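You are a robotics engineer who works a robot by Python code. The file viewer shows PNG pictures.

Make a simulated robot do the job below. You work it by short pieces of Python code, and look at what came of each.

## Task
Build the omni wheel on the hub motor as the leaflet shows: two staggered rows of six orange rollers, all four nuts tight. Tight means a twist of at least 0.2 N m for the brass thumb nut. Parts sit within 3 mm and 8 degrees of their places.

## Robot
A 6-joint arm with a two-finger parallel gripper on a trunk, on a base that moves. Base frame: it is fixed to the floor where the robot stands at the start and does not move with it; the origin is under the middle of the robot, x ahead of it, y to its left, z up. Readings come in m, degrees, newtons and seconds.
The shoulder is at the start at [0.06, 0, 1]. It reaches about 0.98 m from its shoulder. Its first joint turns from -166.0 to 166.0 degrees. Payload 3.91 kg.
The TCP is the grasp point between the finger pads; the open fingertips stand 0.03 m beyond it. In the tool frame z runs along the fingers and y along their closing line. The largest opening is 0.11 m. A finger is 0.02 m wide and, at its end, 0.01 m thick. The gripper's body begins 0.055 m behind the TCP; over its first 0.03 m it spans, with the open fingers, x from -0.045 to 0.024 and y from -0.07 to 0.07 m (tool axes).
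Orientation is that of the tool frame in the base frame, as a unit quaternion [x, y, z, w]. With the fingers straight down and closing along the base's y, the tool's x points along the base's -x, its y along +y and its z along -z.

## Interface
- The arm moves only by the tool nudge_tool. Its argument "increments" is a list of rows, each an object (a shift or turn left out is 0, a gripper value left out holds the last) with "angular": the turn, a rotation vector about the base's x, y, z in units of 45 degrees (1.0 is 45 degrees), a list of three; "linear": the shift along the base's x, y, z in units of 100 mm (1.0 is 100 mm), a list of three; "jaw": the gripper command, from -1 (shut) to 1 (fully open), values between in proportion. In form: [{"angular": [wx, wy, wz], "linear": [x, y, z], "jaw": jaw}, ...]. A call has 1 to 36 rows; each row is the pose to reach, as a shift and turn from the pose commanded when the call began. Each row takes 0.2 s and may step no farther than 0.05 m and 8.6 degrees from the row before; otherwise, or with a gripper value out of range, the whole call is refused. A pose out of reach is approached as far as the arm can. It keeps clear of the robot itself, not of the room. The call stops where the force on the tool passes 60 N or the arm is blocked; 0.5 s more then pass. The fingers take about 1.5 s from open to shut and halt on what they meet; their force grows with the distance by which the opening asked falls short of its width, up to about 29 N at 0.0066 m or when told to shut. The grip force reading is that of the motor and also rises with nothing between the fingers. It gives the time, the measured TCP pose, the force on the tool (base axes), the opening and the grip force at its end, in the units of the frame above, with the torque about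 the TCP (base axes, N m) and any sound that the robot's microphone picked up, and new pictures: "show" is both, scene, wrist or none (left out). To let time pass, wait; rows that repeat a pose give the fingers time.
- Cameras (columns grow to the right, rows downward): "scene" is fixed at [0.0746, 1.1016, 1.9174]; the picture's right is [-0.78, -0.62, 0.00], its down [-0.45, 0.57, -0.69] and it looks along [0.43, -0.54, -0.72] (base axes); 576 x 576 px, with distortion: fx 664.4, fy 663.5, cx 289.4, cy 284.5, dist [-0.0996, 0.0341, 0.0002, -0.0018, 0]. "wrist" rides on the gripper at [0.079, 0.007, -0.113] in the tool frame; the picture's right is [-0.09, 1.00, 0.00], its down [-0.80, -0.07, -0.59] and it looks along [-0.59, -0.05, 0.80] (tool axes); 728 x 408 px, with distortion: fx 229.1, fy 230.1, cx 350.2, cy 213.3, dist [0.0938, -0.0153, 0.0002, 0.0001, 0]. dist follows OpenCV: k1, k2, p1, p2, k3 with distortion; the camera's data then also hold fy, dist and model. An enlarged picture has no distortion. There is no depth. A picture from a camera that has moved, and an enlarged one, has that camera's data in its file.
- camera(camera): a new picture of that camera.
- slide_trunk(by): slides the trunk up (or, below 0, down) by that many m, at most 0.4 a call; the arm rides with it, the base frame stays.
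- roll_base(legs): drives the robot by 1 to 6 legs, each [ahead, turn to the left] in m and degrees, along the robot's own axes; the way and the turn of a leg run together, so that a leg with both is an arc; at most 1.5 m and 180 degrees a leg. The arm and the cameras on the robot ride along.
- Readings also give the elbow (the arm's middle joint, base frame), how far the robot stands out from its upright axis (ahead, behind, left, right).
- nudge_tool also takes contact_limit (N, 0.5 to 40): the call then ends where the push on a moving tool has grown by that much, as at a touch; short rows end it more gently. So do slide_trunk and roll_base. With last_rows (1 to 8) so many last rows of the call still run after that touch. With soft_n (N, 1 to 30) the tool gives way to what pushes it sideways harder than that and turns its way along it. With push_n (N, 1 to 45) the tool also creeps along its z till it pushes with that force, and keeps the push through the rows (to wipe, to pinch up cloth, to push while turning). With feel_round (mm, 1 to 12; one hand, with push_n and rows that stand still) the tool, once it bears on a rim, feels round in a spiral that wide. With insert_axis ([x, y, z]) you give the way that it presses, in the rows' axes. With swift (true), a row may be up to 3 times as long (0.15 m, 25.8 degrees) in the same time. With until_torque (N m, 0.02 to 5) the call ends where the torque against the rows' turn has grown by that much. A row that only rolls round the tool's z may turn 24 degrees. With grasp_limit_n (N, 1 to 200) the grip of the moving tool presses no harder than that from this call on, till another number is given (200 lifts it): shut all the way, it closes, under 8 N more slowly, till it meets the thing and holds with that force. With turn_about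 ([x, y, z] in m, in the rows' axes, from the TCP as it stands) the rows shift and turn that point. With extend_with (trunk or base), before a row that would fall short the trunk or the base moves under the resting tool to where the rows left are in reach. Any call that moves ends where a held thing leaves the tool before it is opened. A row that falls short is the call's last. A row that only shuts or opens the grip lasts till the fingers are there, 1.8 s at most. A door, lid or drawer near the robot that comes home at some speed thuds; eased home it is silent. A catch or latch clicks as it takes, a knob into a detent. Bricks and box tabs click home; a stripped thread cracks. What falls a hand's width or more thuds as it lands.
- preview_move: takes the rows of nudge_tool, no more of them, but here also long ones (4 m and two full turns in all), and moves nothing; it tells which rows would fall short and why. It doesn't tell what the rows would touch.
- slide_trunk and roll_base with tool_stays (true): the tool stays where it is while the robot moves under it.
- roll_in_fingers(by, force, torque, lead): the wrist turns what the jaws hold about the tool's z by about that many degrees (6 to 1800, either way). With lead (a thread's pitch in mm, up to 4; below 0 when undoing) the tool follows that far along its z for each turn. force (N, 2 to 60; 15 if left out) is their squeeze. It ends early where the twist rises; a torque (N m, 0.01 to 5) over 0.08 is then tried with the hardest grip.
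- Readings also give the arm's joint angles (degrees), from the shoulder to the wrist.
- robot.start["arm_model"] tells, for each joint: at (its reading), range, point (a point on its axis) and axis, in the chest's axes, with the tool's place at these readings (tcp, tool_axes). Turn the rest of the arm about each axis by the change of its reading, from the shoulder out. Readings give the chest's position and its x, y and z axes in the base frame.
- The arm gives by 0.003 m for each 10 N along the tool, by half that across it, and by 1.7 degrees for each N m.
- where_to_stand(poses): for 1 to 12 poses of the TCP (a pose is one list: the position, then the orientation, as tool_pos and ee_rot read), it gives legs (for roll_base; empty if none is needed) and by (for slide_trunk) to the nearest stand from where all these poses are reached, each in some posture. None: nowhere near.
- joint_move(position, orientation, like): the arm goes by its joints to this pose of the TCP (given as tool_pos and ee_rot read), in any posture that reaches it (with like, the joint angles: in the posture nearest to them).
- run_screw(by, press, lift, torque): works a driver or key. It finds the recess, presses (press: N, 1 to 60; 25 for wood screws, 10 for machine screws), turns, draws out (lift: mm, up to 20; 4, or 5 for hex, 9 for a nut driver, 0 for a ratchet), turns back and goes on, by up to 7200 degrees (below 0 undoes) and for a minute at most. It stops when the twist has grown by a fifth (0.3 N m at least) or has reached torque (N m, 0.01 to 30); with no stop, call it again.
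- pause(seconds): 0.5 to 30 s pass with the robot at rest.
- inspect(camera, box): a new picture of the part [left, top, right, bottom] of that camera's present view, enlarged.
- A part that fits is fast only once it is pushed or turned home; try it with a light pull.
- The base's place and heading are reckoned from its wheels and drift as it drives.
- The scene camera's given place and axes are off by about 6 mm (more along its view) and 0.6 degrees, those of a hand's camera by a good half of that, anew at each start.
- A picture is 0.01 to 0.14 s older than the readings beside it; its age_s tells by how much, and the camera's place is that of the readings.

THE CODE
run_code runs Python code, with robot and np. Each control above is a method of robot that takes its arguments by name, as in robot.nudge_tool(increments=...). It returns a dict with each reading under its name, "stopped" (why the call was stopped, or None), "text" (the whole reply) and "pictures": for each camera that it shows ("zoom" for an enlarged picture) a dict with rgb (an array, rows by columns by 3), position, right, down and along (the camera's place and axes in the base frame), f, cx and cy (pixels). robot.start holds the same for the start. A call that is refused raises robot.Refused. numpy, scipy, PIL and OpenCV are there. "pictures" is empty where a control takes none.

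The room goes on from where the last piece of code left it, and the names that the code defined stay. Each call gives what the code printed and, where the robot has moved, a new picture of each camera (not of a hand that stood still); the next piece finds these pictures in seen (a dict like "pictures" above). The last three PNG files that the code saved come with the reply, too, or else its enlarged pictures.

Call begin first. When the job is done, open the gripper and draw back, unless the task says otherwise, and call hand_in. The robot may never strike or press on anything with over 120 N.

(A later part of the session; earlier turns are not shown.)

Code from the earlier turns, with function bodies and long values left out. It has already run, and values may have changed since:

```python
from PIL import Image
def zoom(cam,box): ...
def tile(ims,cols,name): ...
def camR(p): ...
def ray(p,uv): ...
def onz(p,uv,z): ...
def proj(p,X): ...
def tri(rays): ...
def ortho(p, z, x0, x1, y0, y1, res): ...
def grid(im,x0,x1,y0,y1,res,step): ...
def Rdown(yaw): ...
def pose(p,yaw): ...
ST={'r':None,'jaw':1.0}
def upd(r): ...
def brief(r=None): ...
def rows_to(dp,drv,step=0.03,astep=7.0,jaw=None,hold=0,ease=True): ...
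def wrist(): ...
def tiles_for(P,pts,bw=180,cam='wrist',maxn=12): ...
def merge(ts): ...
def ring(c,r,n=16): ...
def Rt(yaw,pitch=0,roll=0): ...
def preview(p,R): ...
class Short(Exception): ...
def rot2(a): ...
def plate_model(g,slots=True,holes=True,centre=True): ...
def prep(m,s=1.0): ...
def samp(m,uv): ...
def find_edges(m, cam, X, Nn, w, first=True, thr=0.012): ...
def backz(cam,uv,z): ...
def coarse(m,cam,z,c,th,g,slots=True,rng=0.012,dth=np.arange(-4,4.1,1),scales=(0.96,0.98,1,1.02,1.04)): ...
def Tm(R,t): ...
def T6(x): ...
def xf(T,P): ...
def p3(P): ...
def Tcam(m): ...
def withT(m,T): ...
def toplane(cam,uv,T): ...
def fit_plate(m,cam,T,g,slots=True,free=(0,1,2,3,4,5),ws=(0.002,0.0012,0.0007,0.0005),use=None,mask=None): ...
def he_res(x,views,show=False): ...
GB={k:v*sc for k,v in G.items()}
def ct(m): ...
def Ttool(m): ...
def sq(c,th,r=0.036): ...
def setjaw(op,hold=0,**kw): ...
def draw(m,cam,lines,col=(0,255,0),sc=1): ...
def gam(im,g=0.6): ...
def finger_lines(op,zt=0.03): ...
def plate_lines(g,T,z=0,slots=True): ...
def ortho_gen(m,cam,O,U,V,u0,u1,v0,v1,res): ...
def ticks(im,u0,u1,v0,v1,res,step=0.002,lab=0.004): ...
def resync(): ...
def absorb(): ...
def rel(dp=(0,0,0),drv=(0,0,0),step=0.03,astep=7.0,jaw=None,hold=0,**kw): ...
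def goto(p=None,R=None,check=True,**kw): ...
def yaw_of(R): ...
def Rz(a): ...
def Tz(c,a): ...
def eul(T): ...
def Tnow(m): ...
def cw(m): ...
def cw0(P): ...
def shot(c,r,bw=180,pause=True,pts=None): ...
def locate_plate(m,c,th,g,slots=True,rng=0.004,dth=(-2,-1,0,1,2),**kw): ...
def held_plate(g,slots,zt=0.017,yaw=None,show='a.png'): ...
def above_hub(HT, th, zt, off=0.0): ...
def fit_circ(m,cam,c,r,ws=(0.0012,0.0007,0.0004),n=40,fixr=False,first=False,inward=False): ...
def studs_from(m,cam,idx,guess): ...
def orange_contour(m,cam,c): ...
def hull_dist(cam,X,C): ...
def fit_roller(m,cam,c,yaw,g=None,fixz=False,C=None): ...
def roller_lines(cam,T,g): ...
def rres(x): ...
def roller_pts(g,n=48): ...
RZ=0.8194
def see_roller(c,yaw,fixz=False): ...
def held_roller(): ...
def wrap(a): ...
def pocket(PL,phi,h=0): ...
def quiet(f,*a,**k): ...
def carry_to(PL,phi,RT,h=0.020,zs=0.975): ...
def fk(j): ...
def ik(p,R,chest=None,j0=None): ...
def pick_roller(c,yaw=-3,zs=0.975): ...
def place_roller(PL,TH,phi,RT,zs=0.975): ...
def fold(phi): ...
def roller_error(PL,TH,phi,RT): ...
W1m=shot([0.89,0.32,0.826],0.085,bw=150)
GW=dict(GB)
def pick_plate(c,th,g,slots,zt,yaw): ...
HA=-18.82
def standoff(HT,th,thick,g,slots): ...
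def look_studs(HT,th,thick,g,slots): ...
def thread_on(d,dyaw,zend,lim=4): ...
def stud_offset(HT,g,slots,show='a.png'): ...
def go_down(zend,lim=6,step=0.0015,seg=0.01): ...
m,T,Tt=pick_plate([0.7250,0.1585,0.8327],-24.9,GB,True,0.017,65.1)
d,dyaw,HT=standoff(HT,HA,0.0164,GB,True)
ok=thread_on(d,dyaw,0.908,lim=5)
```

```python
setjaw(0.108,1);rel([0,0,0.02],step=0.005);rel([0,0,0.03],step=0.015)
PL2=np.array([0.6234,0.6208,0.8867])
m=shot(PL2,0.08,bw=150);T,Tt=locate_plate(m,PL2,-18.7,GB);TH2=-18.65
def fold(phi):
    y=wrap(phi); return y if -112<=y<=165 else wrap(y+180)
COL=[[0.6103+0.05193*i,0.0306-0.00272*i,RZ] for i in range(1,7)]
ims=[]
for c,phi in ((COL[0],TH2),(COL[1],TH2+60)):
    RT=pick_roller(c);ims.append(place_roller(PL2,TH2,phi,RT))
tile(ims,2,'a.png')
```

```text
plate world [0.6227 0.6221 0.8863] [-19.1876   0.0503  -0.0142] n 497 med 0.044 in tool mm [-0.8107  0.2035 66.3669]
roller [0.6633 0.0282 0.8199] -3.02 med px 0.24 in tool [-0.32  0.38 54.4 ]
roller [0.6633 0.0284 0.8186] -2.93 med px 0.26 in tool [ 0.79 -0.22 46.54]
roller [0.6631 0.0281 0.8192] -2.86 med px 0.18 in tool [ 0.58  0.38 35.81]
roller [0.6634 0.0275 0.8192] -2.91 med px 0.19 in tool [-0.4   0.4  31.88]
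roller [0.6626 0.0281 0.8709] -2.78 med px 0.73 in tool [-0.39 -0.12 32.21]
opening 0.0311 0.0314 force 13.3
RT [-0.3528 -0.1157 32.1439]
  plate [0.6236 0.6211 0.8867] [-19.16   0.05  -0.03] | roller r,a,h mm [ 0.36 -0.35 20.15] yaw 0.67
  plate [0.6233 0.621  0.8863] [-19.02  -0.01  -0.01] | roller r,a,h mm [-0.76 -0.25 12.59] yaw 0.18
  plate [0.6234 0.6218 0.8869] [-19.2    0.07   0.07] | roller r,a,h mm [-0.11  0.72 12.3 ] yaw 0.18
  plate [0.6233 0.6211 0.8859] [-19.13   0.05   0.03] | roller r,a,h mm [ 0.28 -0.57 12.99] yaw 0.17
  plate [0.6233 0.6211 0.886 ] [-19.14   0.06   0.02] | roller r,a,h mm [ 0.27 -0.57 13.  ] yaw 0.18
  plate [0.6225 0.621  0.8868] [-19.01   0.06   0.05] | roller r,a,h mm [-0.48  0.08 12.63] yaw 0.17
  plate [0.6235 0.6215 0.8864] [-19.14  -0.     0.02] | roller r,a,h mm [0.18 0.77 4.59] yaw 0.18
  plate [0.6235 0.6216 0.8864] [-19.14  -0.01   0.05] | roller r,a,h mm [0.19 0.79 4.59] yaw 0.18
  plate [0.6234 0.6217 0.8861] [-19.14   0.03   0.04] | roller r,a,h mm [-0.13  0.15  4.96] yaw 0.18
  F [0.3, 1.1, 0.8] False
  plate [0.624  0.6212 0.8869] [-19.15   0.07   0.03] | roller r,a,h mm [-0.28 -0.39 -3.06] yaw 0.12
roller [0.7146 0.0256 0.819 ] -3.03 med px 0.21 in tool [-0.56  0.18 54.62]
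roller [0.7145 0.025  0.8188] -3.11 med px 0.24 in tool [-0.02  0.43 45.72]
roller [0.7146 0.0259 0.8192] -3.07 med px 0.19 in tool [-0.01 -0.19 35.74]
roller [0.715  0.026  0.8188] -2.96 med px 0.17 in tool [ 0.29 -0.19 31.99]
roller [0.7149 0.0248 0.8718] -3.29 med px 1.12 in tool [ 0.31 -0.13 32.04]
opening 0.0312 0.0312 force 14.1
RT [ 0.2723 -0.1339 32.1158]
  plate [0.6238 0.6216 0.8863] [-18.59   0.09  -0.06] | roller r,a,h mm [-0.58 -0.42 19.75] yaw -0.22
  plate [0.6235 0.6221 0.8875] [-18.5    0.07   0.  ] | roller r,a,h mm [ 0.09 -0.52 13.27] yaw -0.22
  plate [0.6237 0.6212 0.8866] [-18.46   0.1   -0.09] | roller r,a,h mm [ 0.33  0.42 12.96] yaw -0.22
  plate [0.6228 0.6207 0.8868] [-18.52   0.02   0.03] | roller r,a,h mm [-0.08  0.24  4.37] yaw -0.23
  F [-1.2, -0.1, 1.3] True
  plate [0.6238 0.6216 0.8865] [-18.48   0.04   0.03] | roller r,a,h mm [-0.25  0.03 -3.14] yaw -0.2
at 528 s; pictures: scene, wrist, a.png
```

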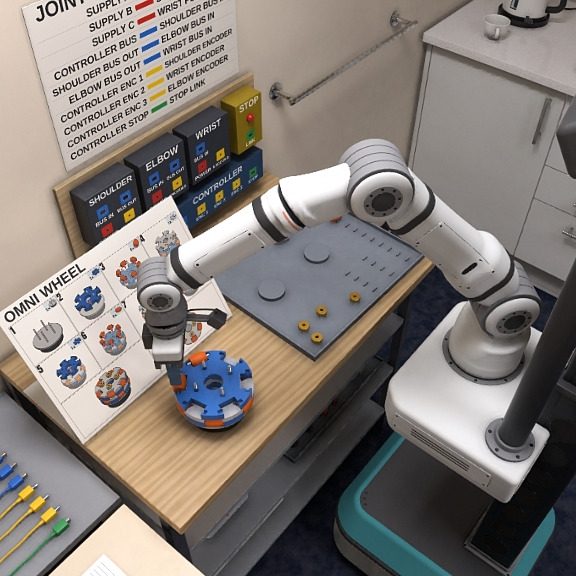

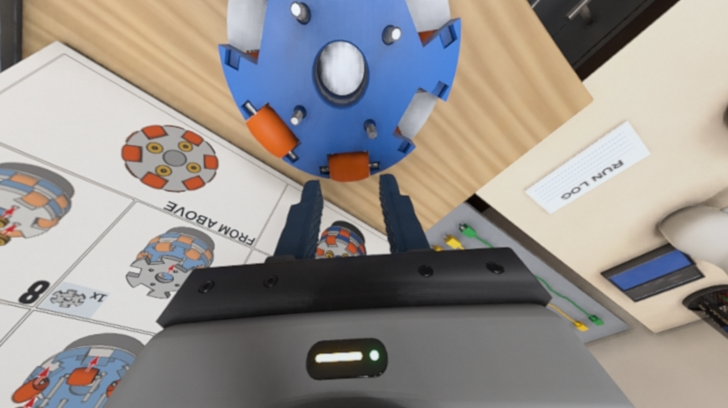

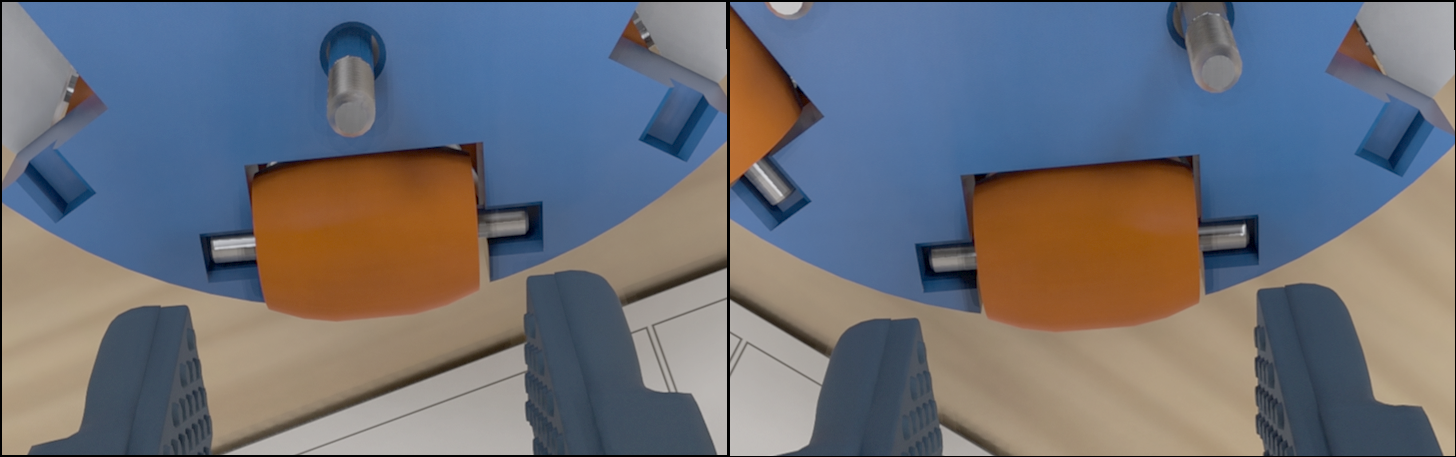

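```python
P=cw0(W1m['base']); print('box foot',onz(P,(130,265),0.803),onz(P,(600,234),0.803))
ims=[]
for c,phi in ((COL[2],TH2+120),(COL[3],TH2-60)):
    RT=pick_roller(c);ims.append(place_roller(PL2,TH2,phi,RT))
tile(ims,2,'a.png')
```

```text
box foot [ 1.0328 -0.0269  0.803 ] [1.0411 0.5922 0.803 ]
roller [0.7661 0.0231 0.8192] -2.87 med px 0.21 in tool [-0.51  0.11 54.31]
roller [0.7659 0.0232 0.8196] -3.11 med px 0.23 in tool [-0.08 -0.05 46.06]
roller [0.7669 0.0232 0.8198] -3.04 med px 0.2 in tool [-0.27  0.2  35.72]
roller [0.7664 0.0234 0.8185] -2.97 med px 0.19 in tool [ 0.3   0.27 32.01]
roller [0.7668 0.0218 0.8709] -2.96 med px 1.01 in tool [-0.84 -0.15 32.19]
opening 0.0312 0.0312 force 14.3
RT [-0.8485 -0.1523 32.2027]
  plate [0.6237 0.6207 0.8865] [-18.97  -0.04  -0.13] | roller r,a,h mm [ 0.21  0.77 20.22] yaw 0.46
  plate [0.624  0.6209 0.8865] [-18.93   0.06  -0.21] | roller r,a,h mm [-0.25  0.69 12.5 ] yaw -0.06
  plate [0.624  0.6209 0.8865] [-18.95   0.05  -0.22] | roller r,a,h mm [-0.24  0.67 12.57] yaw -0.05
  plate [0.624  0.6208 0.8864] [-18.94   0.07  -0.2 ] | roller r,a,h mm [-0.25  0.68 12.53] yaw -0.06
  plate [0.6241 0.6215 0.8864] [-18.99  -0.03  -0.12] | roller r,a,h mm [ 0.24 -0.33 13.2 ] yaw -0.05
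  plate [0.6235 0.6214 0.8868] [-18.95   0.03  -0.17] | roller r,a,h mm [ 0.4  -0.63  4.03] yaw -0.06
  plate [0.6235 0.6215 0.8868] [-18.94   0.03  -0.17] | roller r,a,h mm [ 0.38 -0.64  4.06] yaw -0.06
  plate [0.6231 0.6218 0.8867] [-18.99   0.1   -0.09] | roller r,a,h mm [-0.    0.15  3.71] yaw -0.06
  F [1.0, 0.3, 1.8] False
  plate [0.6234 0.6216 0.8863] [-19.13  -0.08  -0.05] | roller r,a,h mm [-0.11 -0.18 -3.26] yaw -0.04
roller [0.8182 0.0202 0.8194] -2.95 med px 0.19 in tool [-0.38  1.06 54.  ]
roller [0.8188 0.0204 0.819 ] -2.93 med px 0.24 in tool [ 0.23 -0.31 46.24]
roller [0.818  0.02   0.8191] -2.91 med px 0.18 in tool [-0.13  0.18 35.32]
roller [0.8189 0.0211 0.8192] -2.97 med px 0.19 in tool [ 0.3   0.17 32.74]
roller [0.8185 0.0199 0.8716] -2.65 med px 0.64 in tool [ 0.44 -0.11 32.63]
opening 0.0314 0.0314 force 11.7
RT [ 0.3475 -0.12   32.783 ]
  plate [0.6239 0.6202 0.8867] [-18.85  -0.08   0.08] | roller r,a,h mm [ 0.53 -0.91 20.51] yaw 0.44
  plate [0.6239 0.6215 0.8857] [-18.95   0.07   0.07] | roller r,a,h mm [ 0.    0.31 12.32] yaw -0.07
  plate [0.624  0.6209 0.8867] [-18.94  -0.01   0.09] | roller r,a,h mm [-0.45  0.6   4.56] yaw -0.07
  F [-0.3, -0.2, 0.6] True
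  plate [0.6243 0.6209 0.8868] [-18.91   0.06   0.06] | roller r,a,h mm [-0.17  0.4  -3.21] yaw -0.06
at 606 s; pictures: scene, wrist, a.png
```

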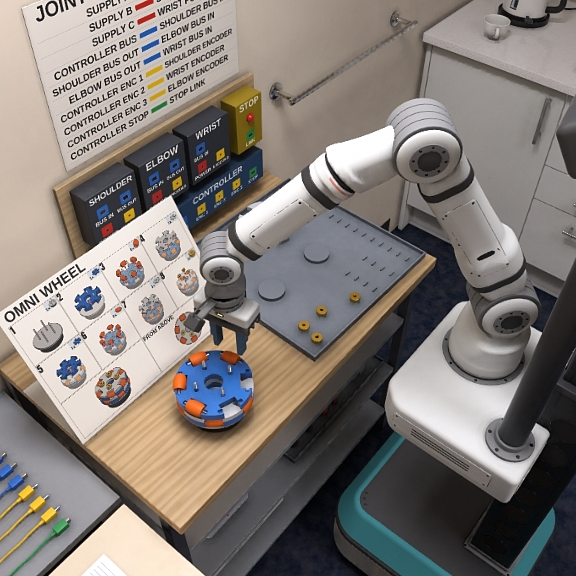

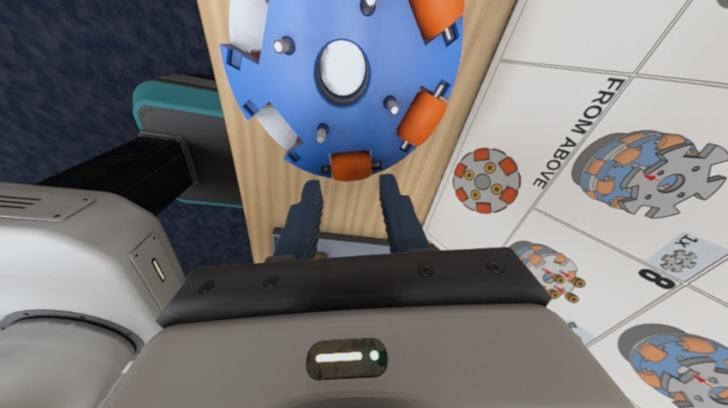

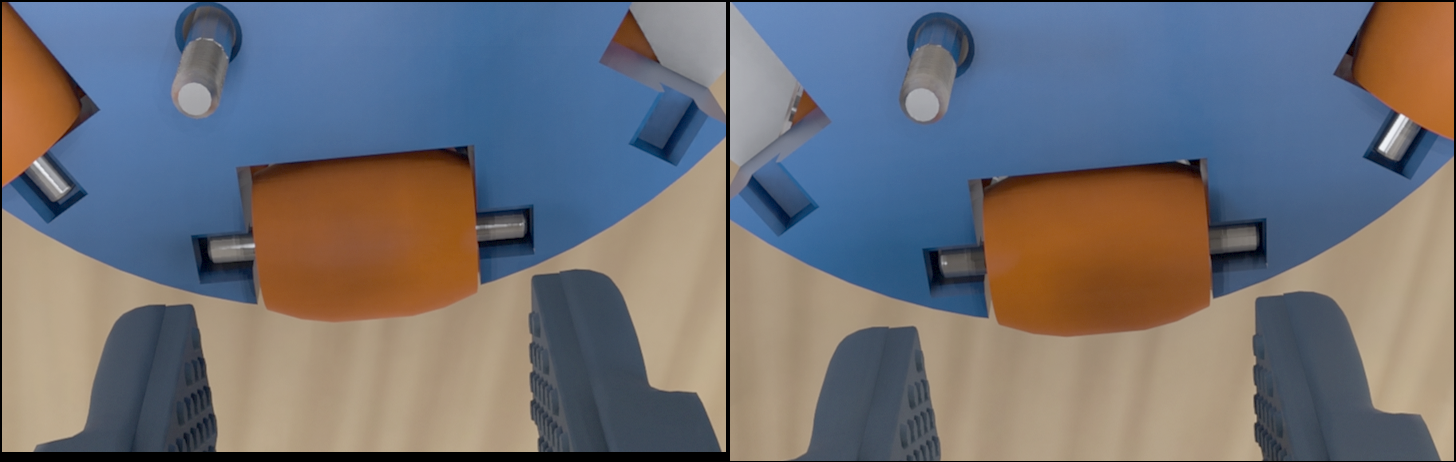

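```python
TH2=-18.9
RT=pick_roller(COL[4])
P1=cw0(wrist());Zs=zoom('scene',[200,70,330,200]);brief()
im=place_roller(PL2,TH2,TH2+180,RT)
Image.fromarray(im).save('a.png');Image.fromarray(Zs['rgb']).save('b.png');Image.fromarray(gam(P1['rgb'])).save('c.png')
```

```text
roller [0.8703 0.0182 0.8188] -3.14 med px 0.22 in tool [-1.15  0.73 54.2 ]
roller [0.8707 0.0188 0.8195] -3.0 med px 0.21 in tool [-0.53  0.69 46.01]
roller [0.8709 0.0178 0.8194] -3.05 med px 0.2 in tool [ 0.44  0.71 35.77]
roller [0.8708 0.0184 0.82  ] -3.02 med px 0.17 in tool [ 0.4  -0.06 31.92]
roller [0.8702 0.0185 0.8707] -3.18 med px 0.99 in tool [ 0.62 -0.12 32.59]
opening 0.0313 0.0313 force 14.6
RT [ 0.7584 -0.1057 32.3594]
t623.4 p [0.8718, 0.0192, 0.9031] ypr [-2.98  0.34  0.12] F [0.1, 0.5, -0.2] M [0.0, 0.01, 0.02] op 0.0313 gf 14.6 j [17.1, 46.0, 0.0, 77.1, -0.1, 57.2, -15.4]  ['mean force: [-0.23, 0.11, -0.22]']
  plate [0.6239 0.6205 0.887 ] [-18.9   -0.15  -0.05] | roller r,a,h mm [ 0.85  0.61 20.31] yaw 0.34
  plate [0.6232 0.6211 0.8867] [-18.85  -0.1   -0.01] | roller r,a,h mm [ 0.64  0.31 12.83] yaw -0.17
  plate [0.6235 0.6211 0.8859] [-18.9   -0.05  -0.1 ] | roller r,a,h mm [-0.11 -0.07 12.58] yaw -0.17
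  plate [0.6238 0.6208 0.8868] [-18.95  -0.01  -0.09] | roller r,a,h mm [-0.1   0.13  4.34] yaw -0.18
  F [-0.4, -0.4, 0.1] True
  plate [0.6226 0.6212 0.8869] [-18.8    0.05  -0.09] | roller r,a,h mm [-0.35 -0.27 -2.8 ] yaw -0.29
at 646 s; pictures: scene, wrist, a.png, b.png, c.png
```

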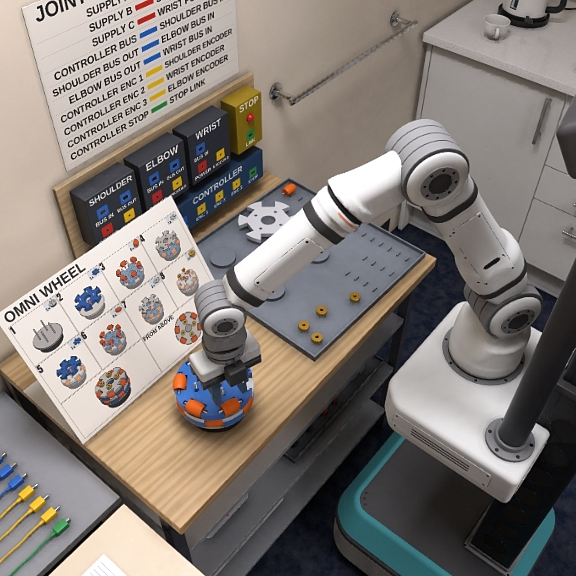

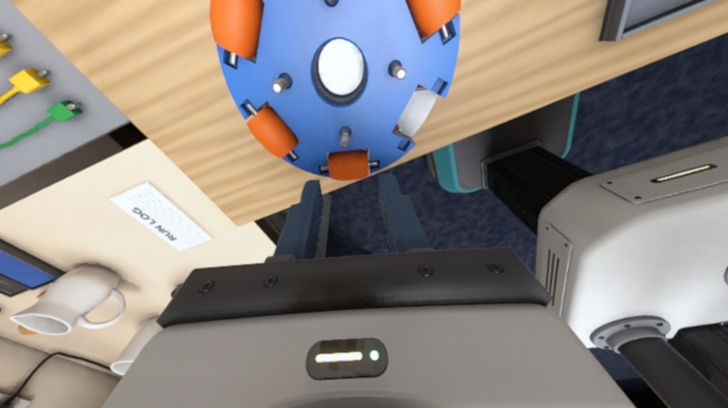

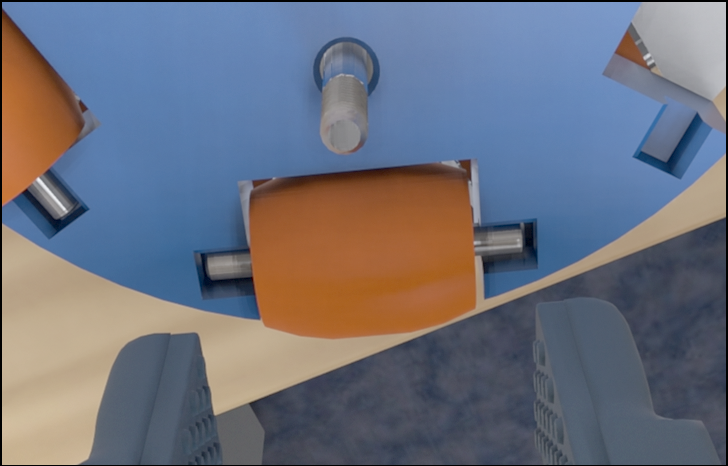

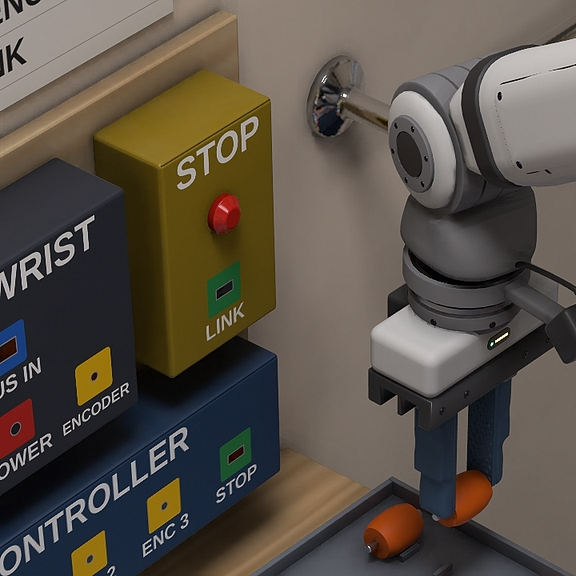

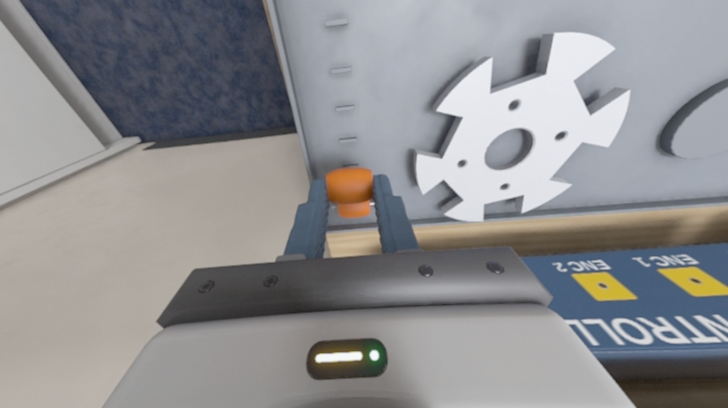

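```python
Pw_=cw0(W1m['base'])
print('ENC2',tri([ray(P1,(605,286)),ray(Pw_,(322,256))]))
X,e=tri([ray(P1,(605,286)),ray(Zs,(165,506))]);print('ENC2 w. scene',X,e)
X2,e=tri([ray(Pw_,(147,291)),ray(Zs,(235,456))]);print('STOP port',X2,e)
o,d=ray(Zs,(230,216));print('button',[o+d*(x-o[0])/d[0] for x in (X2[0]-0.015,)])
```

```text
ENC2 (array([1.0085, 0.2452, 0.8591]), [np.float64(0.0132077494143209), np.float64(0.013207749414320681)])
ENC2 w. scene [0.9607 0.1794 0.9213] [np.float64(0.013711184480772149), np.float64(0.013711184480771965)]
STOP port [1.0308 0.041  0.8566] [np.float64(0.006351601642781001), np.float64(0.006351601642781393)]
button [array([1.0158, 0.0611, 1.0401])]
at 646 s; pictures: none, as the robot has not moved
```

```python
goto([ST['cp'][0],ST['cp'][1],0.975],step=0.025);goto([0.62,0.45,0.975],Rt(70),step=0.03)
RT=pick_roller([0.9226,0.0155,RZ]);brief()
im=place_roller(PL2,TH2,TH2-120,RT)
goto([ST['cp'][0],ST['cp'][1],0.985],step=0.025);goto([0.64,0.615,0.985],Rt(-18.8),jaw=1)
m=shot(PL2,0.08,bw=150);T,Tt=locate_plate(m,PL2,TH2,GB)
Image.fromarray(im).save('a.png');Image.fromarray(m['rgb']).save('b.png');ROW2=m
```

```text
roller [0.9229 0.0161 0.8186] -3.02 med px 0.25 in tool [ 0.5   0.08 54.32]
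roller [0.9224 0.0159 0.8193] -2.94 med px 0.23 in tool [-0.21  0.01 45.42]
roller [0.9225 0.0154 0.8199] -2.98 med px 0.17 in tool [ 0.16 -0.67 36.21]
roller [0.9219 0.0152 0.8192] -3.01 med px 0.18 in tool [ 0.11  0.13 32.02]
roller [0.9231 0.0149 0.8703] -3.32 med px 0.45 in tool [-0.02 -0.12 32.74]
opening 0.0311 0.0311 force 13.5
RT [ 0.1308 -0.1094 32.477 ]
t666.1 p [0.9233, 0.0152, 0.902] ypr [-3.09 -0.    0.11] F [0.0, 0.0, -0.1] M [0.01, -0.02, 0.02] op 0.0311 gf 13.5 j [16.0, 53.5, 0.0, 62.4, 0.0, 64.1, -14.3]  ['mean force: [-0.05, -0.2, -0.23]']
  plate [0.6243 0.6208 0.8868] [-18.93   0.    -0.  ] | roller r,a,h mm [ 0.44 -0.91 20.42] yaw 0.14
  plate [0.6241 0.6215 0.8869] [-18.83   0.    -0.  ] | roller r,a,h mm [ 0.14 -0.08 12.16] yaw 0.04
  plate [0.6244 0.6202 0.8872] [-18.91   0.    -0.  ] | roller r,a,h mm [ 0.86 -0.02  5.08] yaw 0.14
  plate [0.6243 0.6201 0.8874] [-18.87   0.    -0.  ] | roller r,a,h mm [ 0.78 -0.06  5.02] yaw 0.11
  plate [0.6242 0.6203 0.8863] [-18.92   0.    -0.  ] | roller r,a,h mm [-0.29  0.04  4.82] yaw 0.14
  F [-0.2, -0.8, -0.2] False
  plate [0.6234 0.6213 0.8854] [-18.85   0.    -0.  ] | roller r,a,h mm [-0.45  0.06 -3.23] yaw 0.15
plate world [0.6229 0.6217 0.8872] [-19.3892   0.0602  -0.051 ] n 499 med 0.038 in tool mm [17.4122  0.521  98.5739]
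at 689 s; pictures: scene, wrist, a.png, b.png
```

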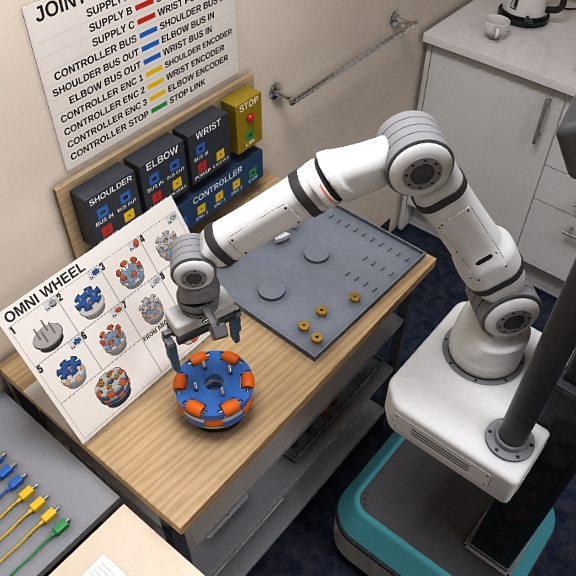

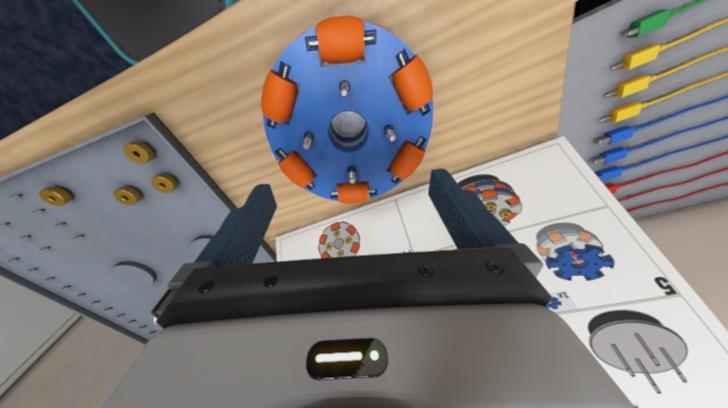

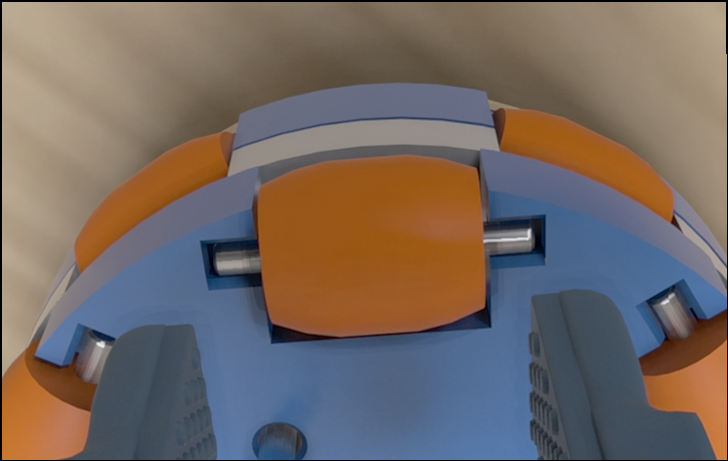

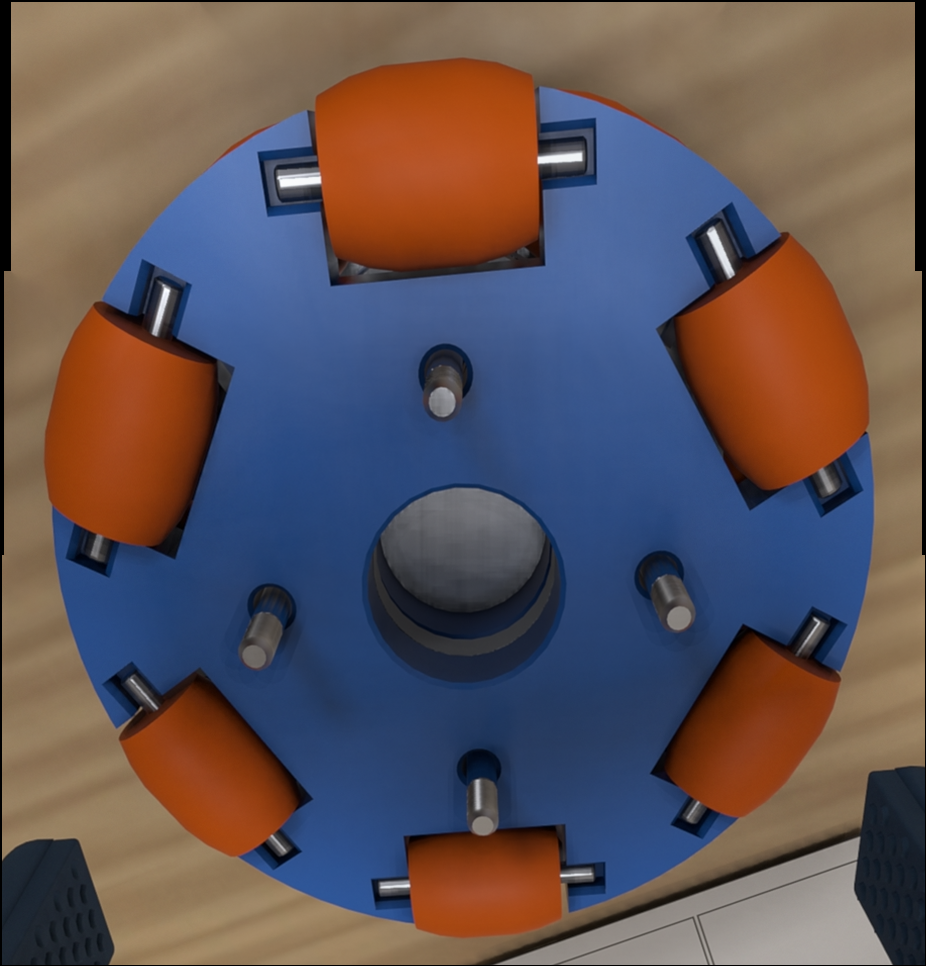

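```python
m=ROW2;cam=cw(m);x=studs_from(m,cam,[0,1,2,3],sq([T[0,3],T[1,3],T[2,3]+0.0235],np.radians(HA)))
print('stud tips over plate',(x[:3]-T[:3,3])*1000)
offs=[]
for k in range(6):
    phi=HA+60*k;c=pocket(np.r_[x[:2],T[2,3]],phi,-0.0029)
    Tr,res,C=fit_roller(m,cam,c,phi,fixz=True);Tr2,_,_=fit_roller(m,cam,c,phi,C=C)
    e=rot2(-np.radians(phi))@(Tr[:2,3]-x[:2])-[0.064,0];offs.append(e)
    print(round(phi,1),e*1000,'yaw',round(wrap(eul(Tr)[0]-phi),2),'free z',round((Tr2[2,3]-T[2,3])*1000,2),round(np.median(abs(res)),2))
print(np.mean(offs,0)*1000)
```

```text
0 [0.6573 0.61   0.9107] 2.06 0.028 34
1 [0.6347 0.6558 0.9107] 2.02 0.022 40
2 [0.589  0.6333 0.9107] 2.02 0.019 40
3 [0.6115 0.5876 0.9107] 1.99 0.021 40
hub [0.6231 0.6217 0.9108] -18.831692571180092 [ 0.0396 -0.3294  0.1684  0.1992 -0.0786  0.0206 -0.1181  0.0727]
stud tips over plate [ 0.1671  0.0648 23.6478]
-18.8 [-0.6958 -1.3681] yaw -0.74 free z -3.0 0.27
41.2 [-0.776  -0.4433] yaw -1.0 free z -13.24 0.65
101.2 [-0.567   0.0918] yaw -0.96 free z -5.54 0.52
161.2 [-0.1991 -0.7797] yaw -0.8 free z -3.48 0.39
221.2 [-0.3945 -0.6034] yaw -0.35 free z -6.54 0.39
281.2 [-0.5127 -0.3159] yaw -0.39 free z -7.02 0.63
[-0.5242 -0.5698]
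at 689 s; pictures: none, as the robot has not moved
```

```python
goto([0.68,0.30,0.99],Rt(40),step=0.04,jaw=1);goto([0.882,0.151,0.95],Rt(99.1),step=0.03)
m,T,Tt=pick_plate([0.8824,0.1508,0.8278],9.1,GW,False,0.024,99.1)
HT=Tt.copy(); d,dyaw,HT=standoff(HT,-19.15,0.011,GW,False)
```

```text
plate world [0.882  0.1506 0.8276] [9.1201 0.0323 0.0504] n 398 med 0.035 in tool mm [-0.0549  0.4023 41.9263]
plate world [0.8813 0.1508 0.8284] [9.0463 0.0862 0.016 ] n 390 med 0.031 in tool mm [ 0.1577 -0.008  31.5956]
plate world [0.8826 0.1505 0.8272] [ 9.1565  0.0536 -0.0101] n 384 med 0.032 in tool mm [-0.2899  0.2399 23.321 ]
t701.9 p [0.8829, 0.1505, 0.8503] ypr [99.01  0.06 -0.25] F [0.4, -0.5, -0.5] M [-0.03, -0.01, 0.01] op 0.1 gf 28.8 j [5.1, 47.6, 0.0, 83.4, -0.2, 49.0, -105.4]  ['mean force: [-0.23, -0.21, 0.28]', "joints allow a turn about the tool's z of: [270.0, -60.0]"]
t703.5 p [0.882, 0.1513, 0.863] ypr [99.01  0.07 -0.09] F [-0.1, 0.3, -1.5] M [-0.01, 0.0, -0.02] op 0.1 gf 29.3 j [5.2, 46.6, 0.0, 83.1, -0.2, 50.4, -105.4]  ["joints allow a turn about the tool's z of: [270.0, -60.0]"]
t705.0 p [0.8825, 0.1493, 0.8939] ypr [99.01  0.06 -0.25] F [-0.1, -0.2, -2.0] M [-0.02, 0.0, -0.03] op 0.1 gf 28.8 j [5.1, 44.1, 0.0, 82.5, -0.2, 53.4, -105.4]  ["joints allow a turn about the tool's z of: [270.0, -60.0]"]
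plate world [0.8813 0.1514 0.8709] [ 9.0798 -0.1141 -0.229 ] n 362 med 0.035 in tool mm [-0.8864 -0.088  23.0627]
rel. rotation [-89.9279   0.0562  -0.123 ]
t715.7 p [0.6384, 0.6655, 0.9508] ypr [70.88  0.   -0.  ] F [-0.3, -0.3, -2.9] M [-0.01, 0.03, -0.01] op 0.1 gf 29.1 j [-50.9, 34.4, 0.0, 90.7, -0.1, 55.0, -21.3]  ["joints allow a turn about the tool's z of: [190.0, -150.0]"]
in hand before/now [-0.8864 -0.088  23.0627] [-0.8989 -0.0764 23.0548] [-0.0062  0.0045 -0.0035]
0 [0.6574 0.6104 0.9102] 2.03 0.013 40
2 [0.5891 0.6339 0.9102] 2.01 0.01 40
3 [0.6115 0.588  0.9102] 2.04 0.01 40
hub [0.6232 0.6221 0.9106] -18.94599218360652 [-0.062   0.0236 -0.0143 -0.059   0.0648  0.0311]
plate [-19.0793   0.0268  -0.2955] shift [-0.0149 -0.0439 -0.0063] dyaw -0.0706838327261039
at 716 s; pictures: scene, wrist, a.png
```

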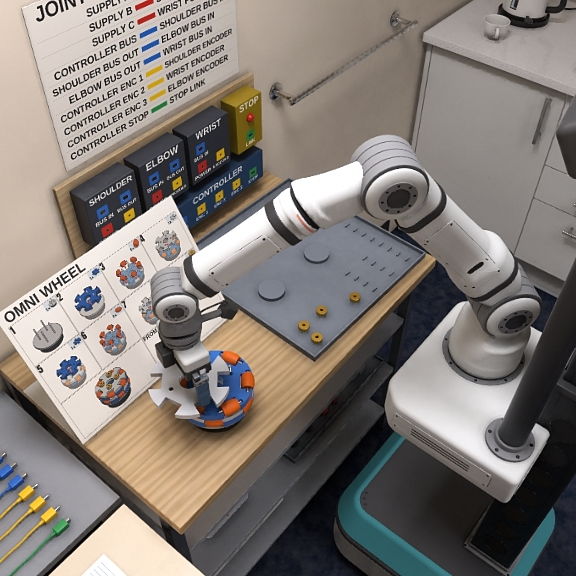

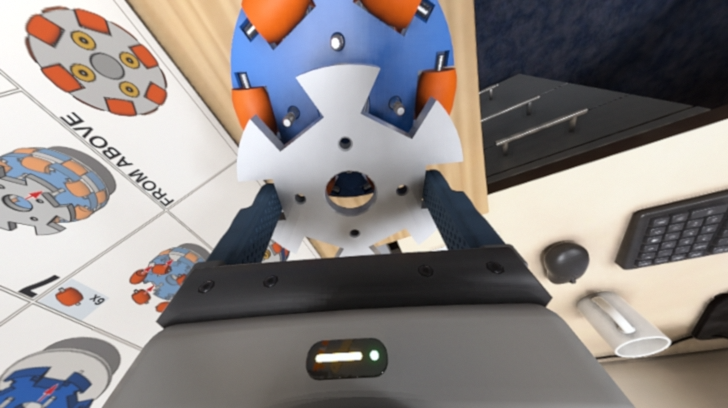

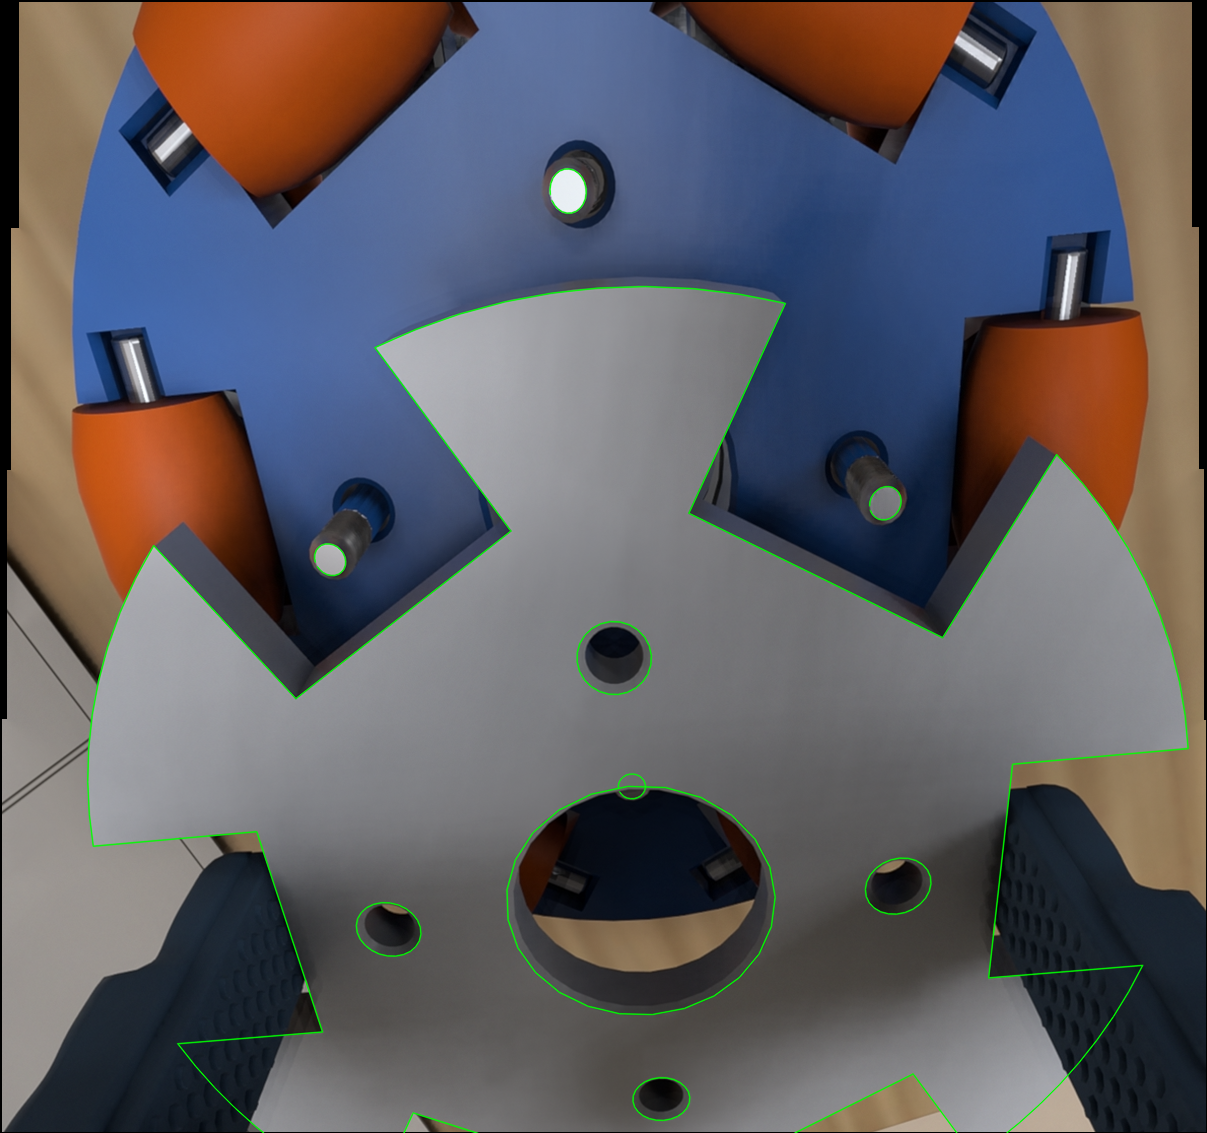

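```python
ok=thread_on(d,dyaw,0.9305,lim=4.5);print(ok)
x,Pw,HT2=stud_offset(HT,GW,False,show='b.png');brief()
```

```text
t717.9 p [0.6232, 0.6196, 0.9502] ypr [70.88  0.   -0.  ] F [0.4, 0.0, -1.7] M [-0.01, 0.01, -0.02] op 0.1 gf 28.4 j [-49.1, 29.2, 0.0, 100.1, -0.1, 50.9, -23.2]  ["joints allow a turn about the tool's z of: [190.0, -150.0]"]
t720.5 p [0.6233, 0.6203, 0.9413] ypr [70.88  0.   -0.  ] F [0.3, 0.0, -1.8] M [-0.01, -0.03, 0.0] op 0.1 gf 28.9 j [-49.1, 29.8, 0.0, 100.4, -0.1, 49.9, -23.2]  ["joints allow a turn about the tool's z of: [190.0, -150.0]"]
t722.1 p [0.6238, 0.6214, 0.9379] ypr [70.88  0.   -0.  ] F [-0.3, -0.4, -1.8] M [0.0, 0.03, 0.01] op 0.1 gf 29.1 j [-49.1, 30.3, 0.0, 100.4, -0.1, 49.5, -23.2]  ["joints allow a turn about the tool's z of: [190.0, -150.0]"]
t723.3 p [0.6233, 0.6218, 0.9312] ypr [70.88  0.   -0.  ] F [0.0, -0.3, -1.3] M [-0.01, 0.02, 0.03] op 0.1 gf 29.1 j [-49.1, 30.8, 0.0, 100.7, -0.1, 48.6, -23.2]  ["joints allow a turn about the tool's z of: [190.0, -150.0]"]
True
in hand before/now [-0.8989 -0.0764 23.0548] [-0.9142 -0.0725 23.0466] [-0.0028  0.0195  0.001 ]
0 [0.6572 0.6099 0.9102] 2.01 0.013 40
1 [0.6346 0.6556 0.9102] 2.0 0.026 40
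2 [0.5889 0.6332 0.9102] 2.03 0.027 38
3 [0.6116 0.5876 0.9102] 2.19 0.049 35
hub [0.6231 0.6216 0.9103] -18.767495617758 [ 0.6063  0.6283  0.0037  0.4008 -0.8572  0.2463  0.228  -1.0602]
plate [0.6234 0.6219 0.9085] [-18.9088  -0.0122  -0.2646] studs minus plate [-0.3319 -0.2922  1.733 ]
t723.8 p [0.6232, 0.6217, 0.9313] ypr [70.88  0.   -0.  ] F [-0.2, 0.1, -1.7] M [0.03, -0.05, 0.0] op 0.1 gf 28.8 j [-49.1, 30.8, 0.0, 100.7, -0.1, 48.6, -23.2]  ['mean force: [-0.01, -0.22, -1.5]']
at 724 s; pictures: scene, wrist, b.png
```

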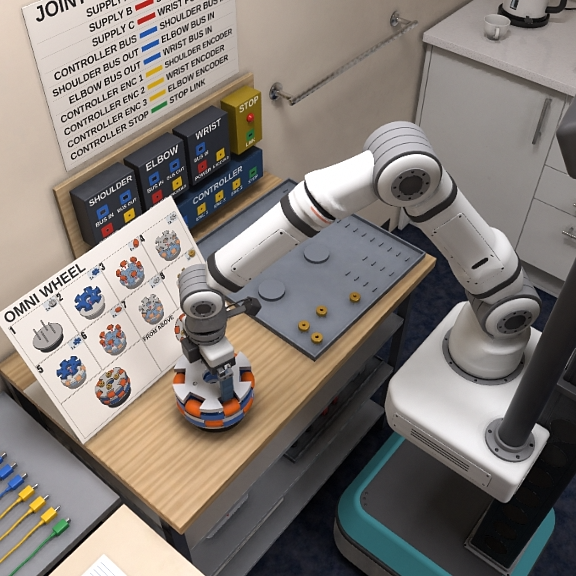

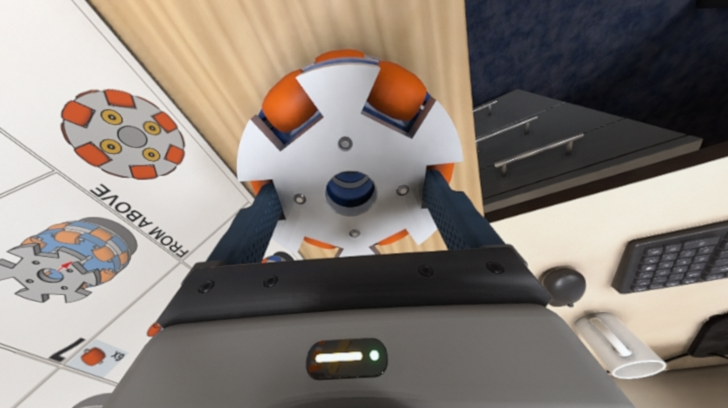

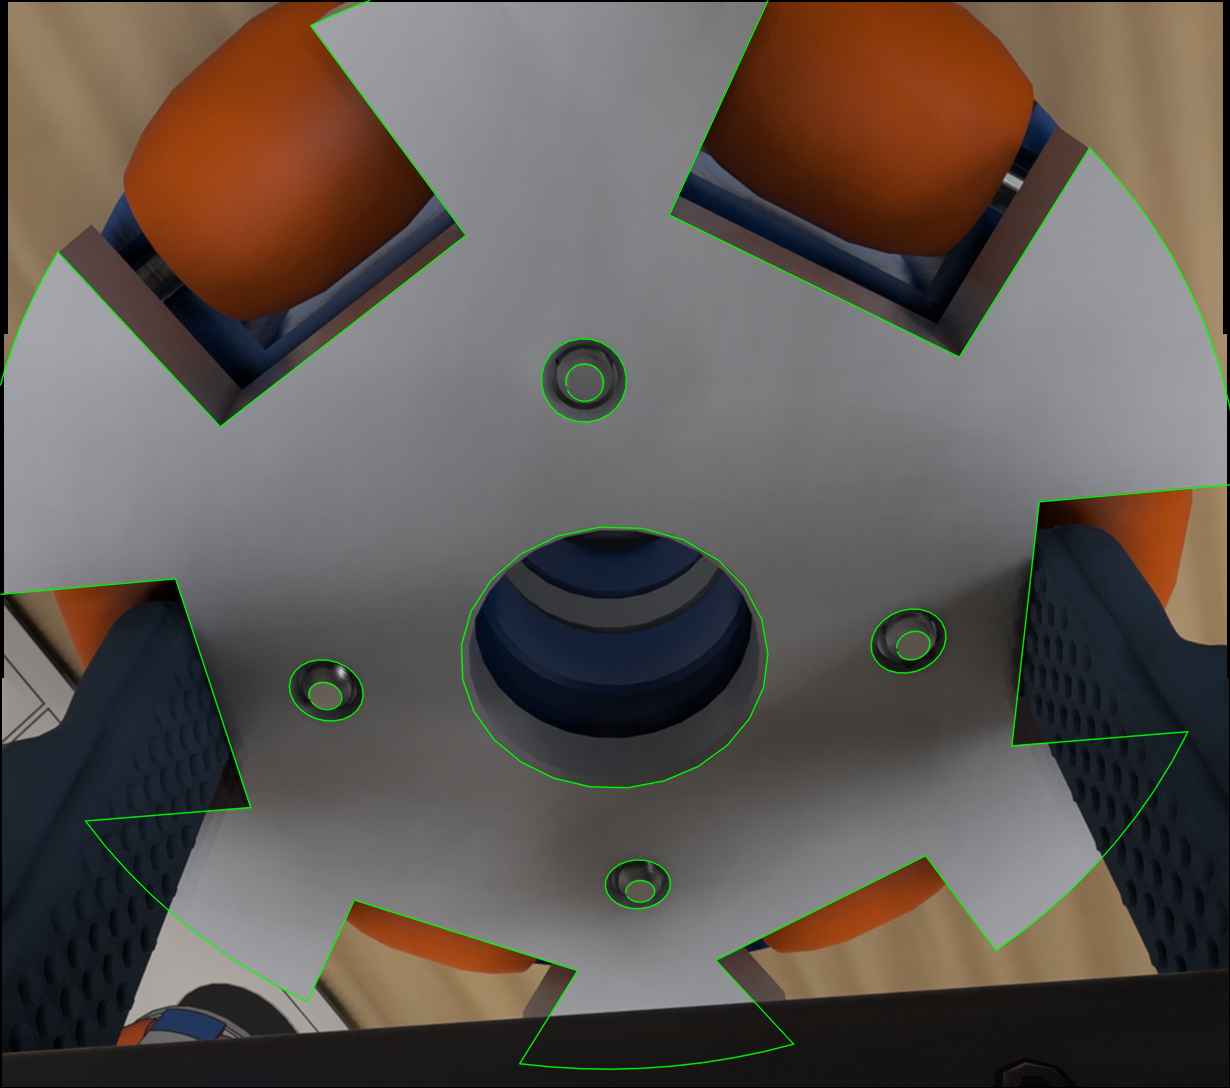

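```python
rel([-0.00035,-0.0005,-0.001],[0,0,-0.2],step=0.0005,hold=2);brief()
x,Pw,HT2=stud_offset(HT,GW,False,show='b.png')
h=0.0126-(x[2]-Pw[2,3]);print('above seat',h)
r=rel([0,0,-(h-0.0050)],step=0.0005,contact_limit=4,hold=2);brief()
x,Pw,HT2=stud_offset(HT,GW,False,show='b.png');brief()
Image.fromarray(zoom('scene',[170,335,260,425])['rgb']).save('a.png')
```

```text
t725.0 p [0.6232, 0.6219, 0.9308] ypr [70.46  0.   -0.  ] F [0.2, 0.2, -1.9] M [-0.02, 0.03, -0.01] op 0.1 gf 28.7 j [-49.1, 30.7, 0.0, 100.9, -0.1, 48.4, -22.7]  ['mean force: [0.1, 0.14, -1.58]', "joints allow a turn about the tool's z of: [190.0, -150.0]"]
in hand before/now [-0.8989 -0.0764 23.0548] [-0.9207 -0.0721 23.0564] [-0.0044  0.0212  0.0006]
0 [0.6575 0.6104 0.9102] 2.0 0.011 40
1 [0.635  0.6562 0.9102] 1.97 0.031 39
2 [0.5892 0.6337 0.9102] 2.02 0.02 38
3 [0.6118 0.5879 0.9102] 2.02 0.024 32
hub [0.6233 0.6219 0.9105] -18.83218441967769 [-0.009   0.2051 -0.0603  0.1837 -0.234  -0.2511  0.2586 -0.0957]
plate [0.623  0.6218 0.9074] [-19.4443   0.0111  -0.2423] studs minus plate [0.3094 0.1027 3.038 ]
above seat 0.009561959486617033
t728.1 p [0.6234, 0.6208, 0.9252] ypr [70.37  0.   -0.  ] F [-0.1, -0.3, -2.3] M [-0.01, -0.02, 0.01] op 0.1 gf 29.1 j [-49.1, 31.2, 0.0, 101.0, -0.1, 47.9, -22.7]  ['mean force: [0.66, 0.1, -2.23]', "joints allow a turn about the tool's z of: [190.0, -150.0]"]
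in hand before/now [-0.8989 -0.0764 23.0548] [-0.91   -0.0727 23.046 ] [-0.0188  0.0254  0.0032]
0 [0.6569 0.6094 0.9102] 1.99 0.009 40
1 [0.6344 0.655  0.9102] 1.96 0.023 40
2 [0.5888 0.6326 0.9102] 2.0 0.016 40
3 [0.6114 0.5871 0.9102] 2.16 0.033 33
hub [0.623  0.6212 0.9099] -18.73532594784834 [ 0.6746  0.6229  0.0118  0.3771 -0.8386  0.3598  0.1486 -1.1307]
plate [0.6229 0.6212 0.9024] [-19.387   -0.0474  -0.2915] studs minus plate [0.0475 0.0303 7.4435]
t728.6 p [0.6234, 0.6208, 0.9253] ypr [70.37  0.   -0.  ] F [0.0, 0.7, -1.1] M [0.01, 0.01, 0.0] op 0.1 gf 29.3 j [-49.1, 31.2, 0.0, 101.0, -0.1, 47.9, -22.7]  ['mean force: [0.03, 0.1, -1.42]']
at 729 s; pictures: scene, wrist, b.png, a.png
```

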